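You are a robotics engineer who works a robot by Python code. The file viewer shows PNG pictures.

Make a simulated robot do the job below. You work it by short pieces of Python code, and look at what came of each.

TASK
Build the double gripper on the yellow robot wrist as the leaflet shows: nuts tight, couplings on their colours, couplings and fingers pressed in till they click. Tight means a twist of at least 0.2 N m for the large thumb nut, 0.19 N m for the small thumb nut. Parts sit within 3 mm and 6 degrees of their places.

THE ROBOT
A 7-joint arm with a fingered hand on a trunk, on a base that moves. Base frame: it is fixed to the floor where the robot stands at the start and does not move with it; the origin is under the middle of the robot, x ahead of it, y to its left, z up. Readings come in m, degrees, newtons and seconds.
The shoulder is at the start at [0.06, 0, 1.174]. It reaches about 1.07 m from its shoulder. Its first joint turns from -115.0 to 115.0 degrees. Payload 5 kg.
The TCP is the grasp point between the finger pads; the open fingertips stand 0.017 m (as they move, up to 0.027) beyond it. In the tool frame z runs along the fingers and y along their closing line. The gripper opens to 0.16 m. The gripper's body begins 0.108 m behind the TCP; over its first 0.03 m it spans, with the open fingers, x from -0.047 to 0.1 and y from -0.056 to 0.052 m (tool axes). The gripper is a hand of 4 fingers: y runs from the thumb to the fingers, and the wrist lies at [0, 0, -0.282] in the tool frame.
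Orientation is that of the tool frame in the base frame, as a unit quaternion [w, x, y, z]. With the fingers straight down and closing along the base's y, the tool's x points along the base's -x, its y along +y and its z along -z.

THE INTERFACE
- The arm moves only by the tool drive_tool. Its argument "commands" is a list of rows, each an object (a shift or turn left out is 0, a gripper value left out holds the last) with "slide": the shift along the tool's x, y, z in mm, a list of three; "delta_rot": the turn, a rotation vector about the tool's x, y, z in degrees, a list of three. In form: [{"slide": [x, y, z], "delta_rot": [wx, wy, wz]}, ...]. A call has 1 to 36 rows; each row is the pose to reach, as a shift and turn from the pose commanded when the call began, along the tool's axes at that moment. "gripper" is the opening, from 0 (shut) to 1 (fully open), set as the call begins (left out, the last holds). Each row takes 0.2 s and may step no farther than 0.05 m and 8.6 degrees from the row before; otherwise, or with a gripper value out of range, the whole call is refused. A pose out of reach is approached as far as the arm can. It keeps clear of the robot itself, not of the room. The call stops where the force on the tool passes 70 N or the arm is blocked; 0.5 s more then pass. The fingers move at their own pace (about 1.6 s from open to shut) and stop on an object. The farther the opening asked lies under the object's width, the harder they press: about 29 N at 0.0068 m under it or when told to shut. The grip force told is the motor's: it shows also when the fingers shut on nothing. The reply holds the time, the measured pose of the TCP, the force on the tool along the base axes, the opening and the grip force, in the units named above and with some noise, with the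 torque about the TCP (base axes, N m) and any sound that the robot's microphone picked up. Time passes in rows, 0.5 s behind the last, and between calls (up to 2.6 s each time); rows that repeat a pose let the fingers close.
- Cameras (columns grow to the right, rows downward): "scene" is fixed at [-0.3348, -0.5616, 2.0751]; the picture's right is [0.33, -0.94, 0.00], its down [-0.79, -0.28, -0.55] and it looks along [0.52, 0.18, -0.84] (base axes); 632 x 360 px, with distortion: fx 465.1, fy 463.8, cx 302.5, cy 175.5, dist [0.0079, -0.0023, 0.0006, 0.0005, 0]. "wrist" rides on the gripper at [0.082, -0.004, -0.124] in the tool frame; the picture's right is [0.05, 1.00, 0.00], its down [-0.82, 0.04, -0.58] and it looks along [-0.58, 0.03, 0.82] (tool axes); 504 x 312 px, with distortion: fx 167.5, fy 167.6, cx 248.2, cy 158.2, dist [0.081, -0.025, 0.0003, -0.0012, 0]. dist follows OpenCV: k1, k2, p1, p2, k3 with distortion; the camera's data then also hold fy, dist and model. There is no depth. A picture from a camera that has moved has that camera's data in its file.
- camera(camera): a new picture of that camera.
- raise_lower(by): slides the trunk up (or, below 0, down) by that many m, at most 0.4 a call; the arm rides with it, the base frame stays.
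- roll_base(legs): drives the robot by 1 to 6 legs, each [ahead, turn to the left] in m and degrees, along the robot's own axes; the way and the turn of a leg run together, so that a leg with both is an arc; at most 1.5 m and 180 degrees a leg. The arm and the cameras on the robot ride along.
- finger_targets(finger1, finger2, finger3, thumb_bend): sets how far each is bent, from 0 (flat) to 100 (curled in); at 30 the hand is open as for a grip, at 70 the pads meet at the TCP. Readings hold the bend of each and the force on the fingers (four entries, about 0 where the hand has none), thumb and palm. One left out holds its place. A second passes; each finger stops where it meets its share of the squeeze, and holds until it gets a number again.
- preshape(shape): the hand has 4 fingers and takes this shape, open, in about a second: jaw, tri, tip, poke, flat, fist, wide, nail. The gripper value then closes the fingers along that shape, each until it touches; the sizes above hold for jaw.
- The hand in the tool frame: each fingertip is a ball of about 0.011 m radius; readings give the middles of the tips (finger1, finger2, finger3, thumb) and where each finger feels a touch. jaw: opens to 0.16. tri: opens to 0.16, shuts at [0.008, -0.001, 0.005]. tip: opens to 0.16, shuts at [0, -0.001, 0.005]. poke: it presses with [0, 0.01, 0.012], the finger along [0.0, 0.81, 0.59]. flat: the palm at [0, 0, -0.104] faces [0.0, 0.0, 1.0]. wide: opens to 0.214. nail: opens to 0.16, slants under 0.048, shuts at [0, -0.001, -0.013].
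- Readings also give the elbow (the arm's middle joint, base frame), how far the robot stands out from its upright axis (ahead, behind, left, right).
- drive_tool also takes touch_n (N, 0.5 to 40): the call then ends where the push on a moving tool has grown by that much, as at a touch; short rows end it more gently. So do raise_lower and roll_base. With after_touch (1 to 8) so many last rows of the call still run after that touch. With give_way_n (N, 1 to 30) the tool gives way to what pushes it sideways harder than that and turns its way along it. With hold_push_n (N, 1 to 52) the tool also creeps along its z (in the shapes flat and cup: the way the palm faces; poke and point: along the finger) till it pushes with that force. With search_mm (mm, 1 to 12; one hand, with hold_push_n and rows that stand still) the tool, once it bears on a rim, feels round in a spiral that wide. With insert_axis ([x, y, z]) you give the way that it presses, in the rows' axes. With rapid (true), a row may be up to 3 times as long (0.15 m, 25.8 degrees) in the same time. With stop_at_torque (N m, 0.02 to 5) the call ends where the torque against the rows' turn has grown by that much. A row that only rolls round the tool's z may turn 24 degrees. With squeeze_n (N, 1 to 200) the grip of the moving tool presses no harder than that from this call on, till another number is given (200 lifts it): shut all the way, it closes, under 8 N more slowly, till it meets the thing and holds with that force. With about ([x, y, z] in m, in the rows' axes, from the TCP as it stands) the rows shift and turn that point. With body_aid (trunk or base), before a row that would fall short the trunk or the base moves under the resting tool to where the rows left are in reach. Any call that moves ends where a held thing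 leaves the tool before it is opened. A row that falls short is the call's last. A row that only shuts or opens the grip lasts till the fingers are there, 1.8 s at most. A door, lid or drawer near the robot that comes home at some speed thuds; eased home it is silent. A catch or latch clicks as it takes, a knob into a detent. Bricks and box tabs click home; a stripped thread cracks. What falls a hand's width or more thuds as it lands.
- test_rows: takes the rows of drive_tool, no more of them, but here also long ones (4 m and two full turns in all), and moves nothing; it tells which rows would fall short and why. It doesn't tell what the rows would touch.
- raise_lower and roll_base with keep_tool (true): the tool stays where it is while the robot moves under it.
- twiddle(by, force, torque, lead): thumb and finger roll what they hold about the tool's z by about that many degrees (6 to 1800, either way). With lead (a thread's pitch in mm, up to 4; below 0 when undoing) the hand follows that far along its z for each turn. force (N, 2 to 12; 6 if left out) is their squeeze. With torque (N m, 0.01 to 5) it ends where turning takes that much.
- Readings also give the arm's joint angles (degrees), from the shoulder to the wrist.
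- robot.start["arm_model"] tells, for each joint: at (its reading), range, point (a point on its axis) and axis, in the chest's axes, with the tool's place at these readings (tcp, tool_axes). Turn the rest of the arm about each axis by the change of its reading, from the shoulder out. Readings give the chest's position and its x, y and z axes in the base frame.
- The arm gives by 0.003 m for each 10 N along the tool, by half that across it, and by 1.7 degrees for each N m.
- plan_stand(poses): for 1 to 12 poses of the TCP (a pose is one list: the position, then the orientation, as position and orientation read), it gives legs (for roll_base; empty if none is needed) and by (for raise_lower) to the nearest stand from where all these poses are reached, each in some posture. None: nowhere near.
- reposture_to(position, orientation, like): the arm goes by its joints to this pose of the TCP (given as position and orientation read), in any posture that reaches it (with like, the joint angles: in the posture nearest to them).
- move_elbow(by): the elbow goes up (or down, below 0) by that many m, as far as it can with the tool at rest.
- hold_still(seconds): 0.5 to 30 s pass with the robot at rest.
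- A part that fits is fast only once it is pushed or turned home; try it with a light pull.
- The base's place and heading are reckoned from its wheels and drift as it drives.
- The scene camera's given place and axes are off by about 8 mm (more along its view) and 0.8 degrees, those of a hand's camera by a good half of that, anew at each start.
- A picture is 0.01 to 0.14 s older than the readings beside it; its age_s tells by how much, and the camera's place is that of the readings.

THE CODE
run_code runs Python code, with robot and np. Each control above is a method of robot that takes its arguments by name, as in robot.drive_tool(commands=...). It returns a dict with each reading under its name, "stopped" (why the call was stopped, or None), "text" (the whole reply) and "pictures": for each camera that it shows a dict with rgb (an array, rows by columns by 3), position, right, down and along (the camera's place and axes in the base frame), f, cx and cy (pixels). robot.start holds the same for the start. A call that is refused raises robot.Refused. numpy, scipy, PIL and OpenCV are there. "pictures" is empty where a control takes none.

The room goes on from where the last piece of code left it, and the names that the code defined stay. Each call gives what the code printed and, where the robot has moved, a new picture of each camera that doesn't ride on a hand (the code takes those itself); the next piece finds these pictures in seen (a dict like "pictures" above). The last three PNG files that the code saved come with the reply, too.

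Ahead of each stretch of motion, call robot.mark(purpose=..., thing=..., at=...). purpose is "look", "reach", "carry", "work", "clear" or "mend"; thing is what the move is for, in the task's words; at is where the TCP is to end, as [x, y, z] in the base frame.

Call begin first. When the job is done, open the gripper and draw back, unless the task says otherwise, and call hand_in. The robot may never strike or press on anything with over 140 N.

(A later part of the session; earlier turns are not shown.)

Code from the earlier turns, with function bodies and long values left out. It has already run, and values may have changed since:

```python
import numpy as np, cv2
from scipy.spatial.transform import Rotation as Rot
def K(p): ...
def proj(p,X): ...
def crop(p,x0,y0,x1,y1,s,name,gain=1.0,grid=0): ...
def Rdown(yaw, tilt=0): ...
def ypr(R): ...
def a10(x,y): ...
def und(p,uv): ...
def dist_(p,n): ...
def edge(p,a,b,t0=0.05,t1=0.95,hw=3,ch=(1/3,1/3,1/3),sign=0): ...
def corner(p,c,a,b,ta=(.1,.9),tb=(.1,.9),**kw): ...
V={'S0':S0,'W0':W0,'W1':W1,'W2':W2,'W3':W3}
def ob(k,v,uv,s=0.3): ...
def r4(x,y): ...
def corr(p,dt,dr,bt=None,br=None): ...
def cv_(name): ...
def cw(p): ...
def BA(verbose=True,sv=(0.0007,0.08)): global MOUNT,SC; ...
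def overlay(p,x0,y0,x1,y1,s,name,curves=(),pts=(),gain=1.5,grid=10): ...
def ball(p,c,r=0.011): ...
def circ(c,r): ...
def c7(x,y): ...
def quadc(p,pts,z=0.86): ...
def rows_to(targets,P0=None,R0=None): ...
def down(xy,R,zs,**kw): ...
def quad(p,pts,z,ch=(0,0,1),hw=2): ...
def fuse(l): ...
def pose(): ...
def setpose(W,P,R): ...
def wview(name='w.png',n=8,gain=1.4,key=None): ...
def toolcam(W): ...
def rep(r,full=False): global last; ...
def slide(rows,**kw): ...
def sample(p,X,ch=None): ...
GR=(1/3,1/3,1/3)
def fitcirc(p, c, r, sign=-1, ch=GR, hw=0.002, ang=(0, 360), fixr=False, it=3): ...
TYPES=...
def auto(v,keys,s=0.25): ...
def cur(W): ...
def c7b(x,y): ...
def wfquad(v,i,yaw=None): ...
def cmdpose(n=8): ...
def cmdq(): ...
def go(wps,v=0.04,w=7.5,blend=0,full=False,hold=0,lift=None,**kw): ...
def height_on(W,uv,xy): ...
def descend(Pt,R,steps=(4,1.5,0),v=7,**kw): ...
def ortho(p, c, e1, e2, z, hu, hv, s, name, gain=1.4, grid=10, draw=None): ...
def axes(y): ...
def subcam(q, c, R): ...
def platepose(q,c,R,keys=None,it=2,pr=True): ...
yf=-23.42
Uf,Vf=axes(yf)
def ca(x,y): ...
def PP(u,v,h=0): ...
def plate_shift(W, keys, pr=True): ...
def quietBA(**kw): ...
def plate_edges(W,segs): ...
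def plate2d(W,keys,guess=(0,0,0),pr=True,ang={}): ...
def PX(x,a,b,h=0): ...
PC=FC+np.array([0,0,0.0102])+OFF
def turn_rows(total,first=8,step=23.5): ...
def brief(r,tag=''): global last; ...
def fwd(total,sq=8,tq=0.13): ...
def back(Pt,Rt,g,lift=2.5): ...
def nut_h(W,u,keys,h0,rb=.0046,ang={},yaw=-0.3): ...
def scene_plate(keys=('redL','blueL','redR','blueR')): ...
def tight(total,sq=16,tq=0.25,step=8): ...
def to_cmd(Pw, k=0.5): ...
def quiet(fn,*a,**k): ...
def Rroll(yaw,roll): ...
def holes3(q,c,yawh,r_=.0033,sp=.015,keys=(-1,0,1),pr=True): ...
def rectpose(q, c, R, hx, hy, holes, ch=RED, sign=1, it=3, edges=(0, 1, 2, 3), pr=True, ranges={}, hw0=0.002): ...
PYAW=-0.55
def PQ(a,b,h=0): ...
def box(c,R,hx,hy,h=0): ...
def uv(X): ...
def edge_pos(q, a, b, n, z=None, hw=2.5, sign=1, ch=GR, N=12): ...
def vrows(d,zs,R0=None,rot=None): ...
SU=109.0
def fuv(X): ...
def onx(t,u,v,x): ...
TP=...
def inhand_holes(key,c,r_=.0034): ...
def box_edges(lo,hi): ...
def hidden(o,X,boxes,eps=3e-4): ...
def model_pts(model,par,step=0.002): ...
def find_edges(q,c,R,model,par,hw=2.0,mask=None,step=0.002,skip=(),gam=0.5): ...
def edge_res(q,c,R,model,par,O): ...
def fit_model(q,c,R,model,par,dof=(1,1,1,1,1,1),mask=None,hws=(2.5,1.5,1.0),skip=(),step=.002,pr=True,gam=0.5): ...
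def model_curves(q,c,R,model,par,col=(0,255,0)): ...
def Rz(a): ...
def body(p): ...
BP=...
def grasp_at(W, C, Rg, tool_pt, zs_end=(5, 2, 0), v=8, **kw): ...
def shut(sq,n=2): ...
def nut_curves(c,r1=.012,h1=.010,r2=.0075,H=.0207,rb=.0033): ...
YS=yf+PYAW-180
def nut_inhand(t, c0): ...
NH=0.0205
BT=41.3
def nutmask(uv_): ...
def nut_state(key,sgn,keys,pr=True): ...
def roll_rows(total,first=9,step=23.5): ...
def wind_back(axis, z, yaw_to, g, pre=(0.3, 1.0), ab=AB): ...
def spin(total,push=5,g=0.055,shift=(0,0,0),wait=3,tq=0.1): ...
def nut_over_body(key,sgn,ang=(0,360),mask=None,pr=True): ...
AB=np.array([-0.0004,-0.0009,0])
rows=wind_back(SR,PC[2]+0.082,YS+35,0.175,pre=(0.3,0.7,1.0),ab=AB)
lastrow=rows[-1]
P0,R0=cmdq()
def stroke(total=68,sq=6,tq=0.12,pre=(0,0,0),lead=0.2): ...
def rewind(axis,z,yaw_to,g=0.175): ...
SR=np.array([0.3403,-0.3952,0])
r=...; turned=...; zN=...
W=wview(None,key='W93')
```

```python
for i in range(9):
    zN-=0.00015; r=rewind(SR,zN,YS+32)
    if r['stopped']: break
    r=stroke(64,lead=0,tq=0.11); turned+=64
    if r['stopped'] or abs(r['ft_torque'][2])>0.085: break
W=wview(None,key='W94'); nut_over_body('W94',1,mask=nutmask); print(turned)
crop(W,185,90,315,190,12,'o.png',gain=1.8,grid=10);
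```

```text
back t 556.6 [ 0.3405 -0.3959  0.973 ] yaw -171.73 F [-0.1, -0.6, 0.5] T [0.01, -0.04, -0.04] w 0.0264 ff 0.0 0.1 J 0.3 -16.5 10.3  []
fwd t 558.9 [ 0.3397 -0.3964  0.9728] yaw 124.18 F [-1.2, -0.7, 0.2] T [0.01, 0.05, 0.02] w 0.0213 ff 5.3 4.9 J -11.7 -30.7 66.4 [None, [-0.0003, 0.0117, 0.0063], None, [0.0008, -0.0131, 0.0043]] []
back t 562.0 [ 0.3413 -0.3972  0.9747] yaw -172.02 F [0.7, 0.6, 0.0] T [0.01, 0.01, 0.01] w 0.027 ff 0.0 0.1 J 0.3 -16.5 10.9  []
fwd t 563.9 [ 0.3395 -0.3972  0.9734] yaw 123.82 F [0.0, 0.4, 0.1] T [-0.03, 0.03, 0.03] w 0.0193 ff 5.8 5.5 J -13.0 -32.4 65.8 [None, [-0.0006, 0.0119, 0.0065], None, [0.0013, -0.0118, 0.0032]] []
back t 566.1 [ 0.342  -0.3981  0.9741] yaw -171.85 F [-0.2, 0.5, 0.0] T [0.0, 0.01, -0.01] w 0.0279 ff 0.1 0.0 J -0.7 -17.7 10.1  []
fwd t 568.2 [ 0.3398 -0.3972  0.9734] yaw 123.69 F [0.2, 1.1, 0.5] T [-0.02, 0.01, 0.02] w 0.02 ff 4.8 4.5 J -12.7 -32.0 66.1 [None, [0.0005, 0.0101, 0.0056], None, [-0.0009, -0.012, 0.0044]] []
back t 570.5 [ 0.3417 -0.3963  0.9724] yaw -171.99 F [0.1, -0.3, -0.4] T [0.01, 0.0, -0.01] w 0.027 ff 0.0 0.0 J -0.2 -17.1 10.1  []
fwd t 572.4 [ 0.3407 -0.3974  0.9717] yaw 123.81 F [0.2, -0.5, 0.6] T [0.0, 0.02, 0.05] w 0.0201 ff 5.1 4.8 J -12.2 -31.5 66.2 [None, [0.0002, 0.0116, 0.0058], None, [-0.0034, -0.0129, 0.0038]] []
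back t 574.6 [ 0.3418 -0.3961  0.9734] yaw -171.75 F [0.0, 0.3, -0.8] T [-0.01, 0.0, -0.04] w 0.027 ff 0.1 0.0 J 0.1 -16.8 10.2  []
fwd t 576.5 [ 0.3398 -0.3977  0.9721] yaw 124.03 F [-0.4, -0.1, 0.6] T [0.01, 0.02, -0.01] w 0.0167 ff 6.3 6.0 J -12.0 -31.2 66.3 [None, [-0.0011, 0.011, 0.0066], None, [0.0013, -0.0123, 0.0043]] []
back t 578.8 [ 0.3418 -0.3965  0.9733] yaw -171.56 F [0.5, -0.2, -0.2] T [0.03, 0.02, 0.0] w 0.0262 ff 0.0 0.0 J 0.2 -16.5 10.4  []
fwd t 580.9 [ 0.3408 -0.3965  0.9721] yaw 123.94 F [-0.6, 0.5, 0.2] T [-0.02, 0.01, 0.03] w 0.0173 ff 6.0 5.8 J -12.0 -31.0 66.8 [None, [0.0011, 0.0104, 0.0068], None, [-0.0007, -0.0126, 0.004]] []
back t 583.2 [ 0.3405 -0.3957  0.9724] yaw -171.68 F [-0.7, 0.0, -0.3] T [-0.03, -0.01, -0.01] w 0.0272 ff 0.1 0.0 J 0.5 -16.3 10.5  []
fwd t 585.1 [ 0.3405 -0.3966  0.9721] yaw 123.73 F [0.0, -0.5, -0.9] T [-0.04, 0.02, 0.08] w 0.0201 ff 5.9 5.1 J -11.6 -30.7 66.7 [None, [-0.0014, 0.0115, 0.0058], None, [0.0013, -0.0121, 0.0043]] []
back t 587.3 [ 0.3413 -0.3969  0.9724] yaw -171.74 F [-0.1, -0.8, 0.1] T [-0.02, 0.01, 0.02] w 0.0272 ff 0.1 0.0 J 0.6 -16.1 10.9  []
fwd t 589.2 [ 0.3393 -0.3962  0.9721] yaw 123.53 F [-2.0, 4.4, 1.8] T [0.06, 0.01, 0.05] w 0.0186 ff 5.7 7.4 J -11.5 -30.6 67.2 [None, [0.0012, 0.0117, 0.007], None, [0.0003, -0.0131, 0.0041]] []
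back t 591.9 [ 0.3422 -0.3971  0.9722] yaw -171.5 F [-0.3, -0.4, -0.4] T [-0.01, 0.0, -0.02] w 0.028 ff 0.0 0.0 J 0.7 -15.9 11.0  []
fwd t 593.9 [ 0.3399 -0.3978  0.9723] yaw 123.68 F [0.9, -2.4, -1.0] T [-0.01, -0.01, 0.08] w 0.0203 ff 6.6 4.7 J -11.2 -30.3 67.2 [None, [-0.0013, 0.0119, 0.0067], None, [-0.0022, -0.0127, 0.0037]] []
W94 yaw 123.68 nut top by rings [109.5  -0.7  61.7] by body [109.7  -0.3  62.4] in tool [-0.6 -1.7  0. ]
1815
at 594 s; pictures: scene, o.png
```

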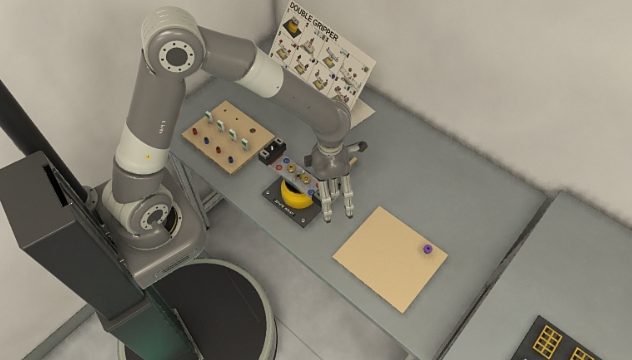

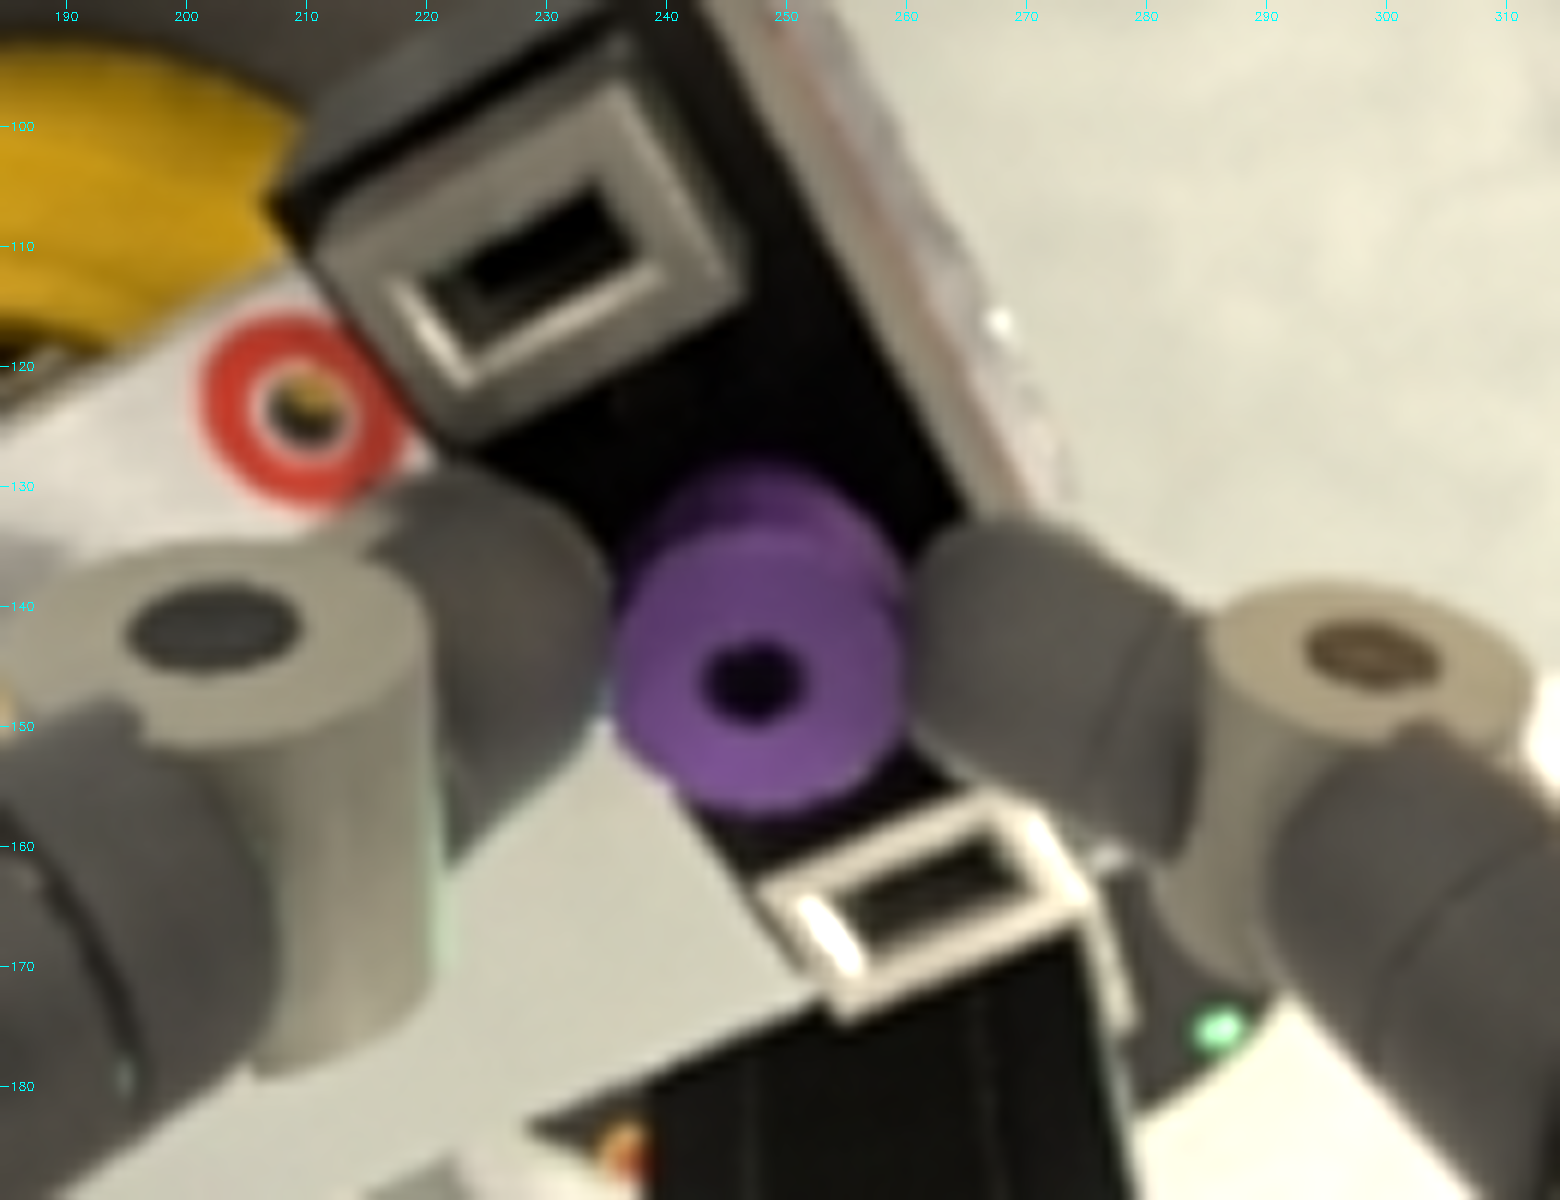

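```python
def tighten(total,sq=20,tq=0.26,step=3,wait=2):
    n=int(np.ceil(total/step)); rows=[{'slide':[0,0,0]}]*wait+[{'delta_rot':[0,0,total*(i+1)/n]} for i in range(n)]
    return brief(robot.drive_tool(commands=rows,gripper=0,squeeze_n=sq,stop_at_torque=tq,about=AB.tolist()),'tight')
SR=np.array([0.3405,-0.3954,0])
r=rewind(SR,0.9722,YS+26)
r=tighten(51)
print(r['text'].split('\n')[3:8])
```

```text
back t 596.0 [ 0.3421 -0.3968  0.9723] yaw -177.78 F [0.0, -0.2, 0.5] T [0.03, 0.0, -0.01] w 0.0265 ff 0.1 0.0 J -0.1 -16.9 16.2  []
tight t 602.7 [ 0.3413 -0.3978  0.9714] yaw 131.55 F [1.4, -1.6, -0.8] T [-0.06, 0.03, 0.14] w 0.0181 ff 18.2 18.1 J -9.6 -28.3 60.7 [None, [0.0001, 0.0102, 0.0061], None, [-0.0003, -0.0126, 0.0045]] []
['ft_force: [1.4, -1.6, -0.8]', 'ft_torque: [-0.06, 0.03, 0.14]', 'grip_width: 0.0181', 'grip_force: 20.2', 'shape: tip']
at 603 s; pictures: scene
```

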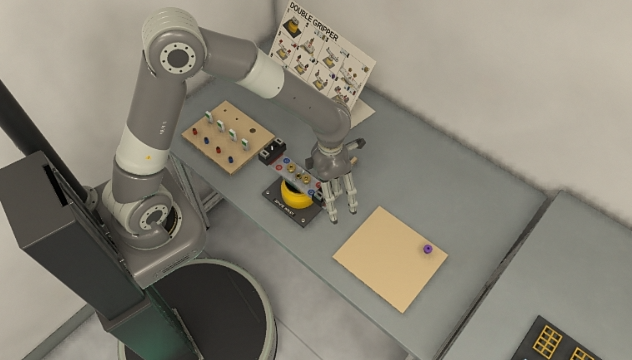

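```python
r=rewind(SR,0.9722,YS+26)
r=tighten(51,sq=22,tq=0.26,step=4,wait=1)
```

```text
back t 604.8 [ 0.3411 -0.3979  0.9724] yaw -177.58 F [-0.1, -0.3, -0.5] T [0.02, 0.0, 0.0] w 0.0279 ff 0.0 0.1 J 0.0 -16.8 16.3  []
tight t 607.4 [ 0.341  -0.3978  0.9706] yaw 165.69 F [0.0, 0.3, 0.3] T [-0.02, 0.03, 0.19] w 0.02 ff 20.1 20.6 J -3.2 -20.5 31.2 [None, [-0.0015, 0.0115, 0.0048], None, [0.0007, -0.0121, 0.0025]] ['stopped in row 6: the torque grew by the amount asked; the commanded pose is now the measured one']
at 607 s; pictures: scene
```

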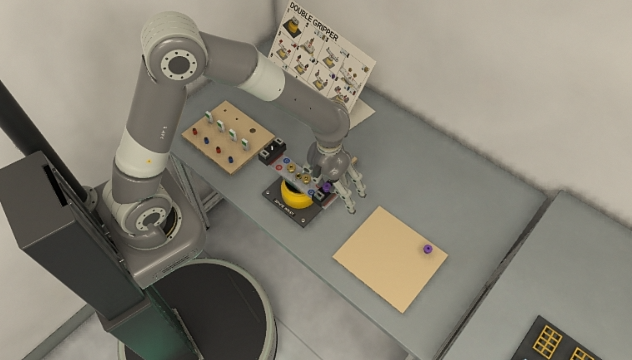

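```python
rows=[{'delta_rot':[0,0,1.2*(i+1)]} for i in range(8)]
r=brief(robot.drive_tool(commands=rows,stop_at_torque=0.1,about=AB.tolist()),'more')
W=wview(None,key='W95'); nut_over_body('W95',1,mask=nutmask)
crop(W,185,90,315,190,12,'o.png',gain=1.8,grid=10);
```

```text
more t 609.0 [ 0.341  -0.3977  0.971 ] yaw 161.88 F [-0.8, -0.7, 0.1] T [-0.02, 0.0, 0.25] w 0.0203 ff 21.2 21.0 J -4.1 -21.4 34.8 [None, [-0.0007, 0.0116, 0.0052], None, [0.0016, -0.0125, 0.0032]] ['stopped in row 5: the torque grew by the amount asked; the commanded pose is now the measured one']
W95 yaw 161.88 nut top by rings [109.6  -0.9  60.7] by body [1.095e+02 1.000e-01 6.220e+01] in tool [-0.6 -1.1 -0.2]
at 609 s; pictures: scene, o.png
```

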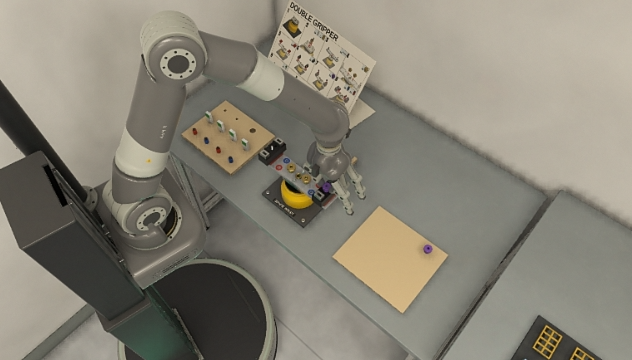

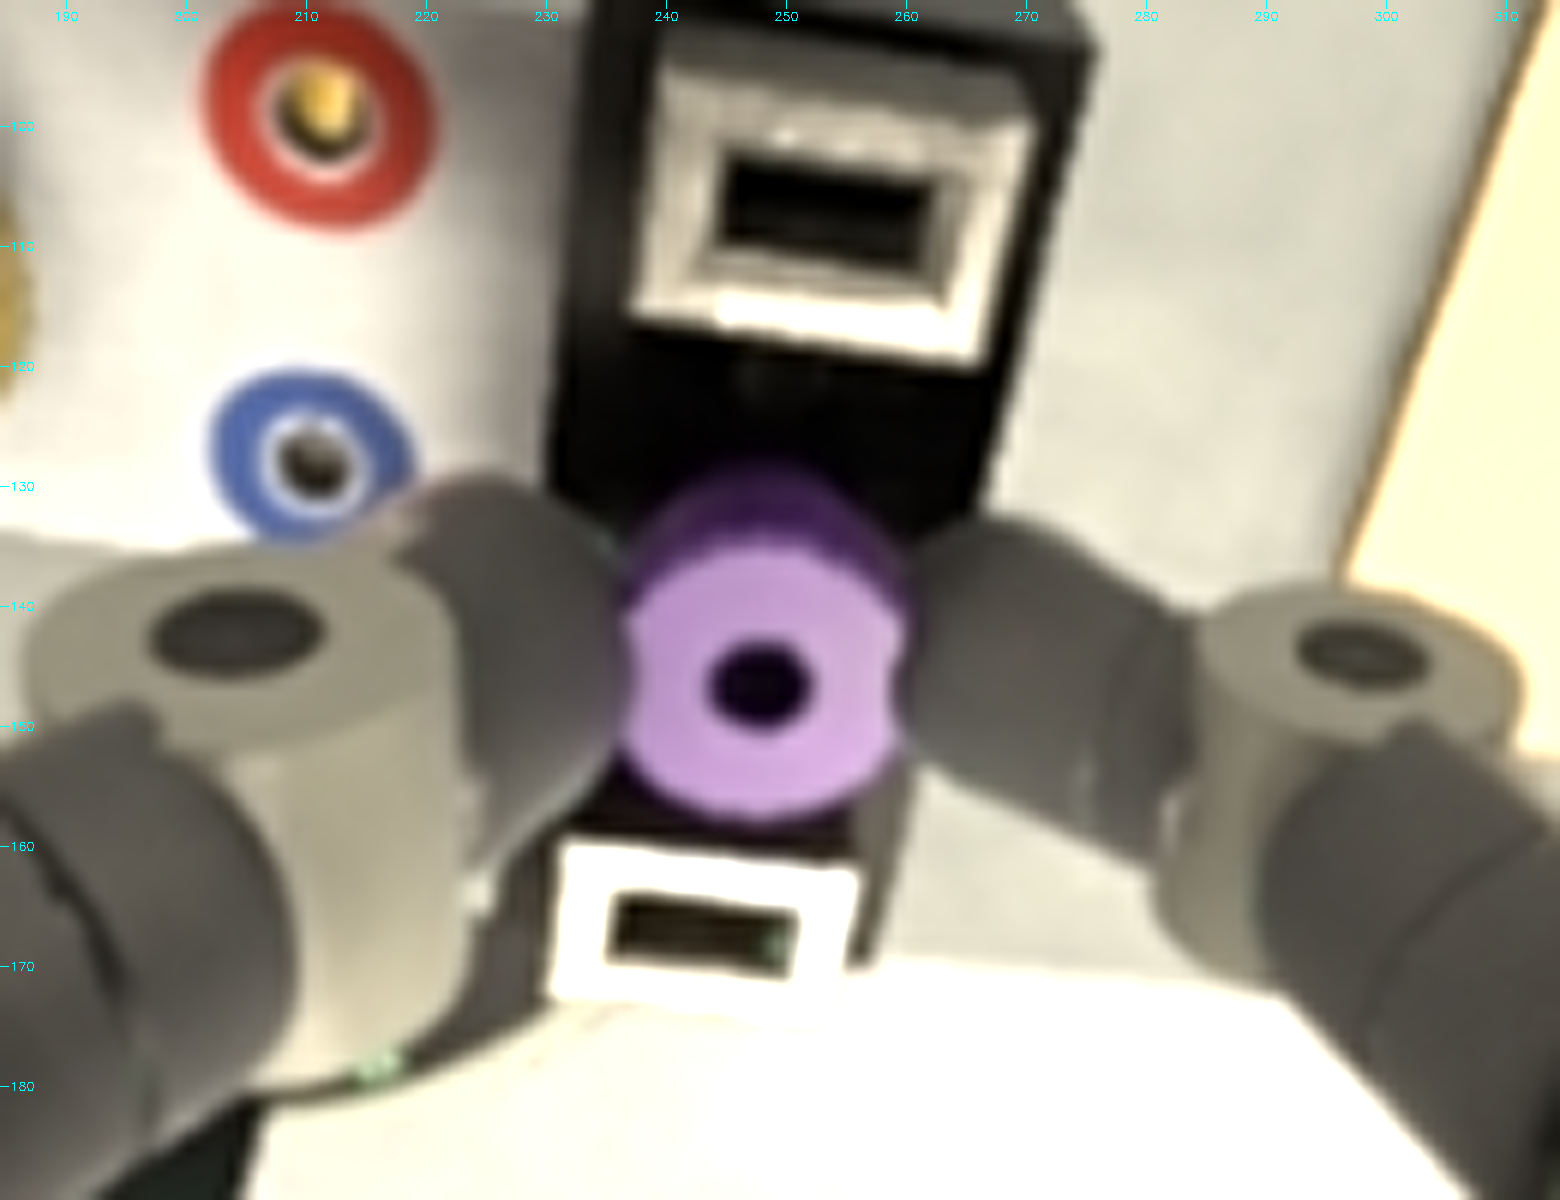

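```python
P0,R0=cmdq()
pu2=TP(412.3,101.2); pu2[2]=.8269
H=pu2.copy(); H[2]=0.856
robot.mark(purpose='reach',thing='second small thumb nut',at=[float(H[0]),float(H[1]),0.828])
Rg=Rroll(YS+34,0)
A=P0+(H-P0)*0.03; A[2]=1.005
B=P0+(H-P0)*0.3; B[2]=1.0
C=P0+(H-P0)*0.95; C[2]=0.895
r=go([(A,R0),(B,Rroll(YS+14,0)),(C,Rg),(H,Rg)],v=0.028,w=7.5,blend=1.5,lift=[0,3,12,25],gripper=0.22)
W=wview('w.png',key='W96',gain=1.4); q=cw(W)
cc,rr,e=fitcirc(q,pu2,.0035,-1,GR,hw=.004); cc,rr,e=fitcirc(q,cc,rr,-1,GR,hw=.0012); print(fuv(cc).round(1),rr,e)
overlay(q,215,100,285,160,14,'o.png',curves=nut_curves(cc,r1=.0115),gain=1.6)
print('meas-cmd',((W['P']-cmdq()[0])*1e3).round(1))
```

```text
t 614.3 P [ 0.316  -0.7166  0.8552] ypr [-1.6981e+02 -1.0000e-01 -2.2000e-01] F [-0.4, 0.2, 0.4] T [-0.01, -0.04, -0.01] w 0.0363 gf 0.0 J [26.6, 66.9, -12.7, 53.1, -6.9, 72.4, -14.7]
   tips [0.0006, 0.0278, 0.0053] [-0.0008, -0.0304, 0.0043] ff [0.0, 0.0, 0.1, 0.1, 0.0, 0.0]
    err to target (mm) [ 2.1 -1.4 -0.8]
[412.2 101.9 826.9] 0.0036976669181565244 0.3176138205954631
meas-cmd [ 0.4 -1.2 -0.1]
at 614 s; pictures: scene, w.png, o.png
```

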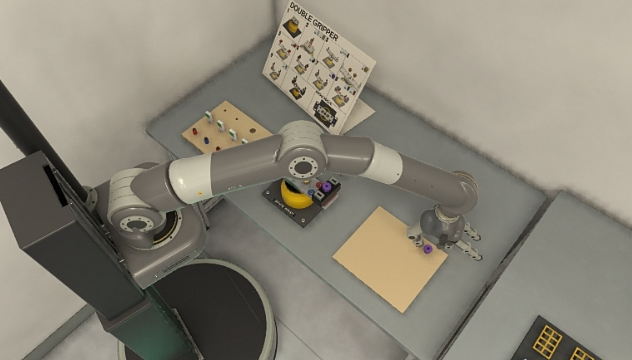

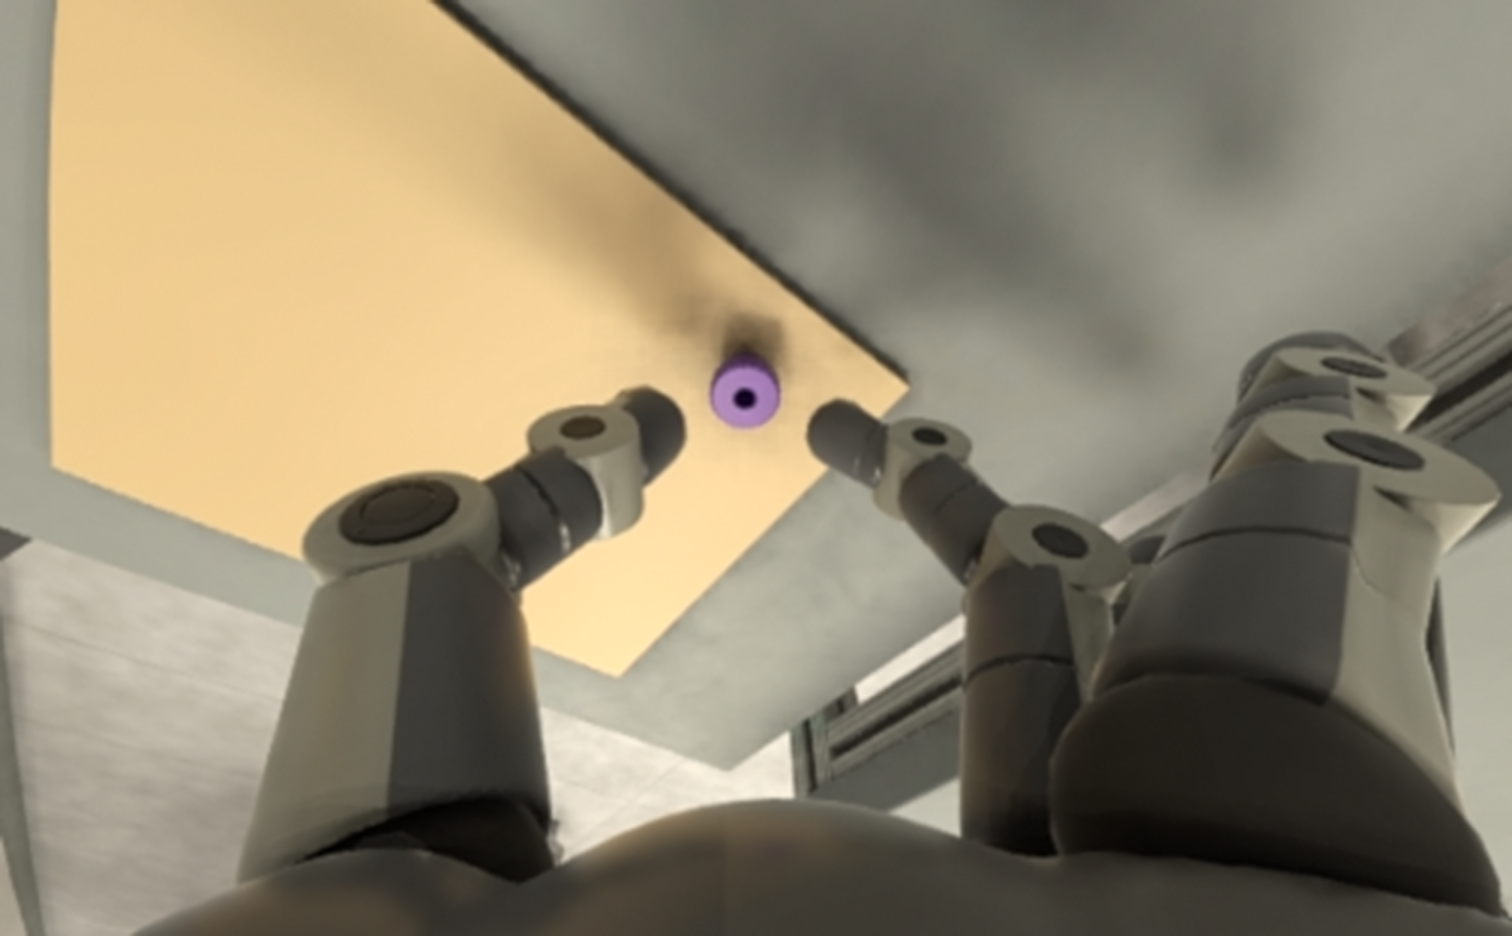

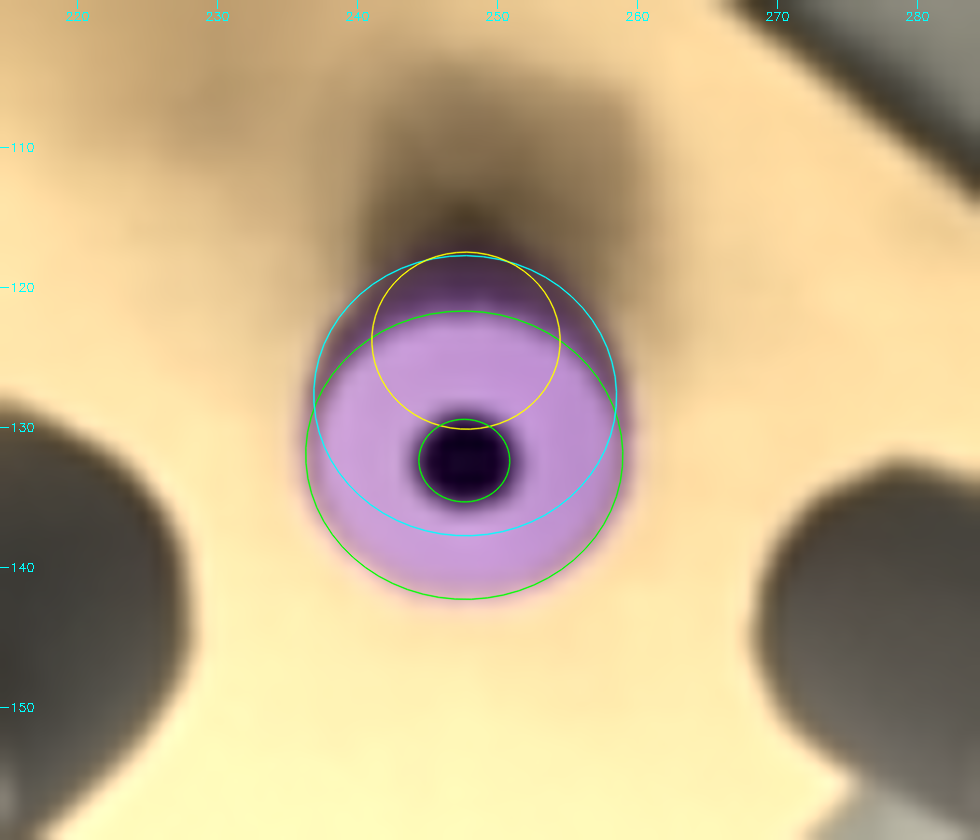

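```python
def blendP(W,k=0.5):
    Wm=dict(W); Wm['P']=W['P']*(1-k)+k*cmdq()[0]; return Wm
W=V['W96']
r=grasp_at(blendP(W),cc-[0,0,.004],Rroll(YS+34,0),[-0.0004,-0.0012,0.005],v=7,touch_n=3)
r=shut(7)
W=wview(None,key='W97'); t=toolcam(W)
c0=W['R'].T@(cc-W['P']); print(c0*1e3); nb,rb=nut_inhand(t,c0); print(nb*1e3,rb)
assert 0.017<last['grip_width']<0.023 and np.abs(nb).max()<0.0035
P0,R0=cmdq(); Rt=Rroll(YS+34,0)
T=PQ(-SU,0,59.5)-Rt@(nb+[0,0,NH])
robot.mark(purpose='carry',thing='second small thumb nut',at=[float(T[0]),float(T[1]),0.977])
A=P0+(T-P0)*0.04; A[2]=0.92
B=P0+(T-P0)*0.36; B[2]=1.022
C=P0+(T-P0)*0.95; C[2]=1.014
r=go([(A,Rt),(B,Rt),(C,Rt),(T,Rt)],v=0.032,w=4,blend=2,lift=[3,10,22])
W=wview('w.png',key='W98',gain=1.5); t=toolcam(W); q=cw(W)
nb,rb=nut_inhand(t,nb); print(nb*1e3,rb)
bc,bR=fit_model(q,PQ(-SU,0,BT+.5),Rz(yf+PYAW-90),body,BP,dof=(1,1,.05,0,0,.2),mask=nutmask); print(uv(bc),uv(PQ(-SU,0,BT)))
x=plate2d(W,['redL','blueL'],guess=(0,0,PYAW)); print('by rings',uv(PQ(-SU,0)+PX(x,-66,0)-PQ(-66,0)))
hc,_,e=fitcirc(q,bc,.0035,-1,GR,hw=.0015,ang=(YS+34+180-55,YS+34+180+55),fixr=True); print('hole',uv(hc),e)
hc2,_,e=fitcirc(q,bc+Vf*.015,.0034,-1,GR,hw=.0015); print('hole2',uv(hc2),e)
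print('nut bottom',uv(W['P']+W['R']@(nb+[0,0,NH])),'meas-cmd uv',uv(W['P'])-uv(cmdq()[0]))
overlay(q,185,70,315,190,10,'o.png',curves=model_curves(q,bc,bR,body,BP)+[(circ(bc,.0035),(255,0,0))],gain=1.8)
```

```text
shift [-0.6 -0.5  0. ] down 27.3 rot [ 0.1 -0.   0.1]
t 616.1 P [ 0.3151 -0.7161  0.8277] ypr [-1.6987e+02 -1.4000e-01 -5.0000e-02] F [0.0, 0.6, 0.3] T [0.02, 0.01, -0.02] w 0.0363 gf 0.0 J [26.9, 69.3, -12.4, 52.4, -6.0, 70.0, -13.9]
   tips [0.0006, 0.0278, 0.0053] [-0.0008, -0.0304, 0.0043] ff [0.1, 0.1, 0.0, 0.0, 0.1, 0.1]
t 617.8 P [ 0.3153 -0.7161  0.8279] ypr [-1.6988e+02 -1.3000e-01 -1.0000e-01] F [-0.8, -0.1, -0.3] T [-0.04, 0.04, -0.04] w 0.0191 gf 7.1 J [26.9, 69.3, -12.4, 52.4, -6.0, 70.1, -13.9]
   tips [-0.0004, 0.0184, 0.0063] [-0.0004, -0.0232, 0.0038] ff [0.0, 5.8, 0.0, 0.0, 6.0, 0.0]
    mean force: [0.0, -0.03, 0.14]
    touch: [-, [0.0008, 0.0103, 0.0057], -, [-0.0009, -0.0138, 0.0047]]
[-0.54071505 -0.79689558  0.95758453]
[-1.2183423  -1.83130877  0.95758453] 0.0037089351772746377
t 623.3 P [ 0.432  -0.1991  0.9903] ypr [-1.6978e+02 -1.5000e-01 -1.0000e-01] F [0.1, 0.3, -0.8] T [0.02, 0.04, 0.0] w 0.0191 gf 7.0 J [-20.3, 13.7, -7.7, 125.3, -9.8, 48.1, 41.7]
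   tips [-0.0004, 0.0184, 0.0063] [-0.0004, -0.0232, 0.0038] ff [0.0, 6.0, 0.0, 0.0, 5.9, 0.1]
    touch: [-, [0.0009, 0.0096, 0.0058], -, [-0.0015, -0.0132, 0.0036]]
    err to target (mm) [ 1.  -1.  -1.1]
[-1.16886137 -1.82645229  0.95758453] 0.0037165444763783678
   model [ 430.6 -195.8  952.3] turn [ 0.   -0.   -0.11] n 150 med 0.32
[-110.18724803    1.79588101   41.77615874] [-108.99497804    1.04630882   41.3       ]
plate u,v,yaw [3.41 9.72 7.16] res [[-0.0, 0.4], [0.0, -0.1]]
by rings [-105.07270151    1.90879803    0.        ]
hole [-113.00143858   10.83955395   41.77615874] 0.4838516595127898
hole2 [-107.71819459   17.45687539   41.77615874] 0.6467100940701074
nut bottom [-108.54679805    2.34567661   58.38184731] meas-cmd uv [ 0.50722574  0.38462242 -0.72443005]
at 623 s; pictures: scene, w.png, o.png
```

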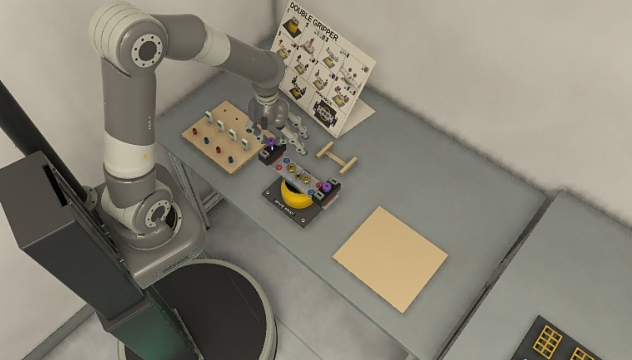

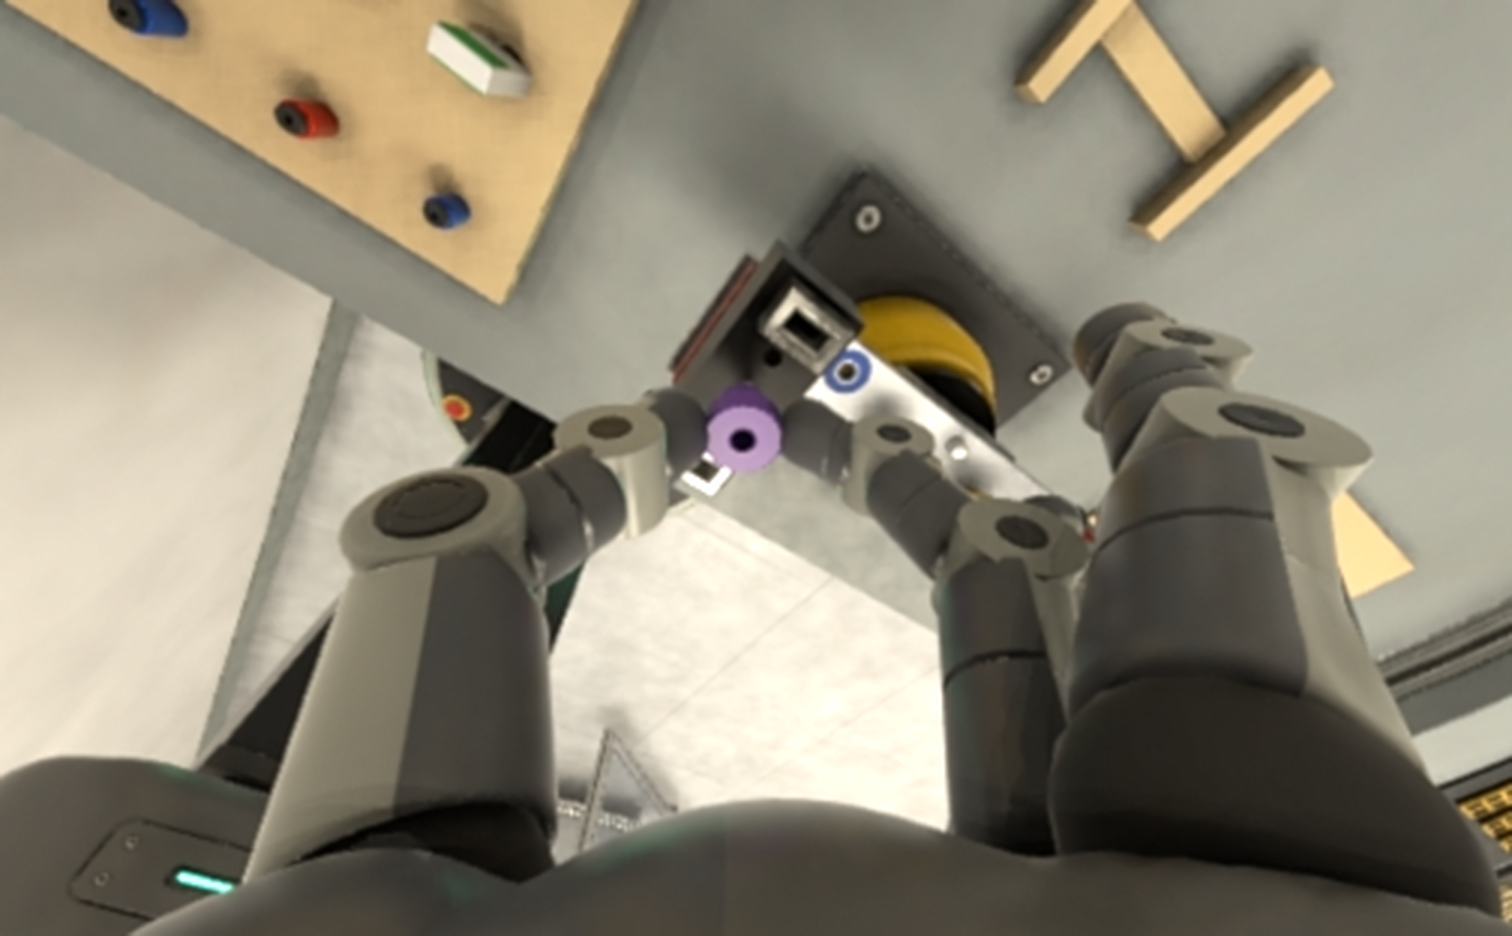

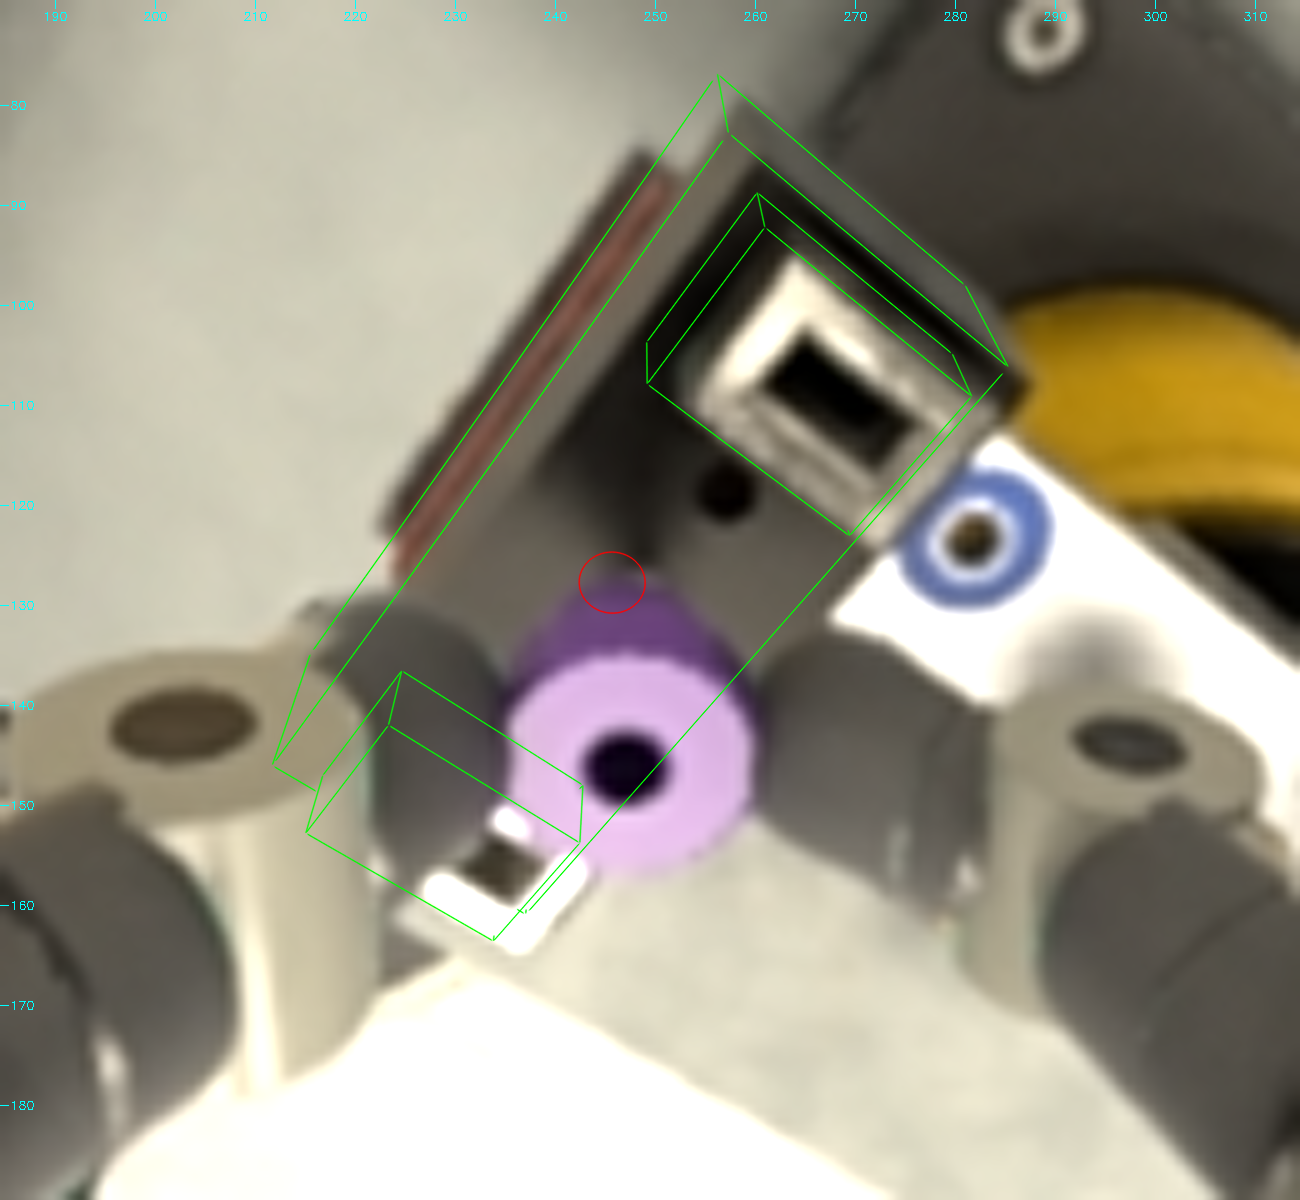

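```python
W=V['W98']; q=cw(W)
bc,bR=fit_model(q,PP(-106.5,1.8,BT+.5),Rz(yf+PYAW-90),body,BP,dof=(1,1,.05,0,0,.2),mask=nutmask,hws=(2,1.5,1)); print(uv(bc))
c_,r_,e=fitcirc(q,PQ(-64,17),.0102,*TYPES['blueL'][1:],hw=.003); c_,r_,e=fitcirc(q,c_,r_,*TYPES['blueL'][1:],hw=.0015); print('ring',uv(c_),r_,e,'stud',uv(c_+PQ(-SU,0)-PQ(-66,17)))
hc2,_,e=fitcirc(q,bc+Vf*.015,.0034,-1,GR,hw=.002); print('hole2',uv(hc2),e)
overlay(q,185,70,315,190,10,'o.png',curves=model_curves(q,bc,bR,body,BP)+[(circ(bc,.0035),(255,0,0))],gain=1.8)
```

```text
model [ 429.2 -199.1  952.3] turn [0.   0.   0.08] n 168 med 0.2
[-106.56073646    1.84882531   41.79934967]
ring [-64.11418087  18.52702622   0.        ] 0.00996547004696709 0.5058238489169535 stud [-107.27538551    1.94057349    0.        ]
hole2 [-106.71866255   17.55059474   41.79934967] 0.5399072522941477
at 623 s; pictures: o.png
```

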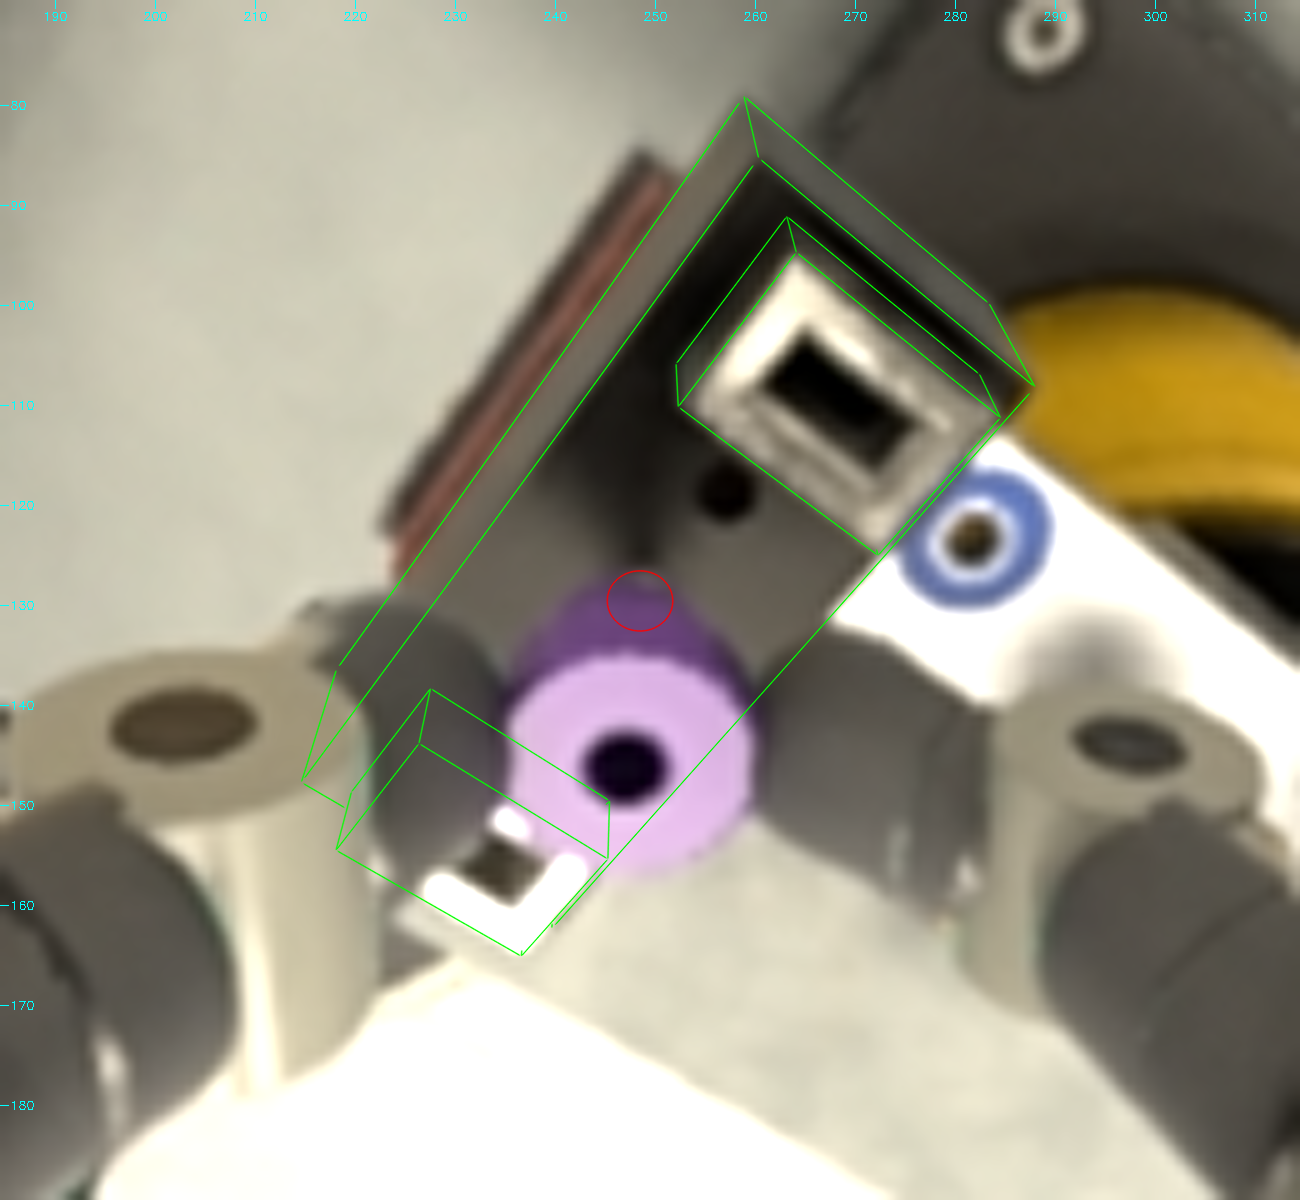

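```python
d=Uf*0.0021-Vf*0.00035
zs=[0.3,1,2,3.2,4.5,6,7.5,9,10.3,11.5,12.5,13.5,14.5,15.5]
r=rep(robot.drive_tool(commands=vrows(d,zs),touch_n=2))
def nut_left(key,pr=True):
    W=wview(None,key=key); q=cw(W); t=toolcam(W)
    bc,bR=fit_model(q,PP(-106.8,1.6,BT+.5),Rz(yf+PYAW-90),body,BP,dof=(1,1,.02,0,0,.05),mask=nutmask,hws=(2,1.5,1),pr=False)
    nb2,_=nut_inhand(t,np.array([-.001,-.001,.001])); px=proj(t,nb2)[0]; X=height_on(W,px,bc)
    print(key,'body',uv(bc).round(1),'TCP',uv(W['P']).round(1),'nut top',uv(X).round(1),'in tool',(W['R'].T@(X-W['P'])*1e3).round(1),'px',px.round(1),'cmd',cmdq()[0].round(4))
    overlay(q,185,70,315,190,10,'o.png',curves=model_curves(q,bc,bR,body,BP),gain=1.8); return bc,X
bc,X=nut_left('W99')
```

```text
t 626.8 P [ 0.43   -0.2005  0.9762] ypr [-1.6986e+02 -1.7000e-01 -1.2000e-01] F [-3.1, -1.8, -1.3] T [-0.03, -0.02, 0.03] w 0.019 gf 7.2 J [-19.9, 15.4, -7.6, 125.9, -8.6, 45.5, 41.8]
   tips [-0.0004, 0.0184, 0.0063] [-0.0004, -0.0232, 0.0038] ff [0.0, 6.5, 0.0, 0.0, 5.9, 0.1]
    touch: [-, [0.001, 0.01, 0.0059], -, [-0.0012, -0.0134, 0.0044]]
    stopped in row 14: the force on the tool changed by as much as was asked; the commanded pose now lies on the row's line, as far along as the tool got
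W99 body [-106.7    0.7   41.8] TCP [-105.7    3.2   65.7] nut top [-106.5    0.9   64.7] in tool [-1.5 -2.   1. ] px [246.9 146.7] cmd [ 0.4308 -0.2002  0.9764]
at 627 s; pictures: scene, o.png
```

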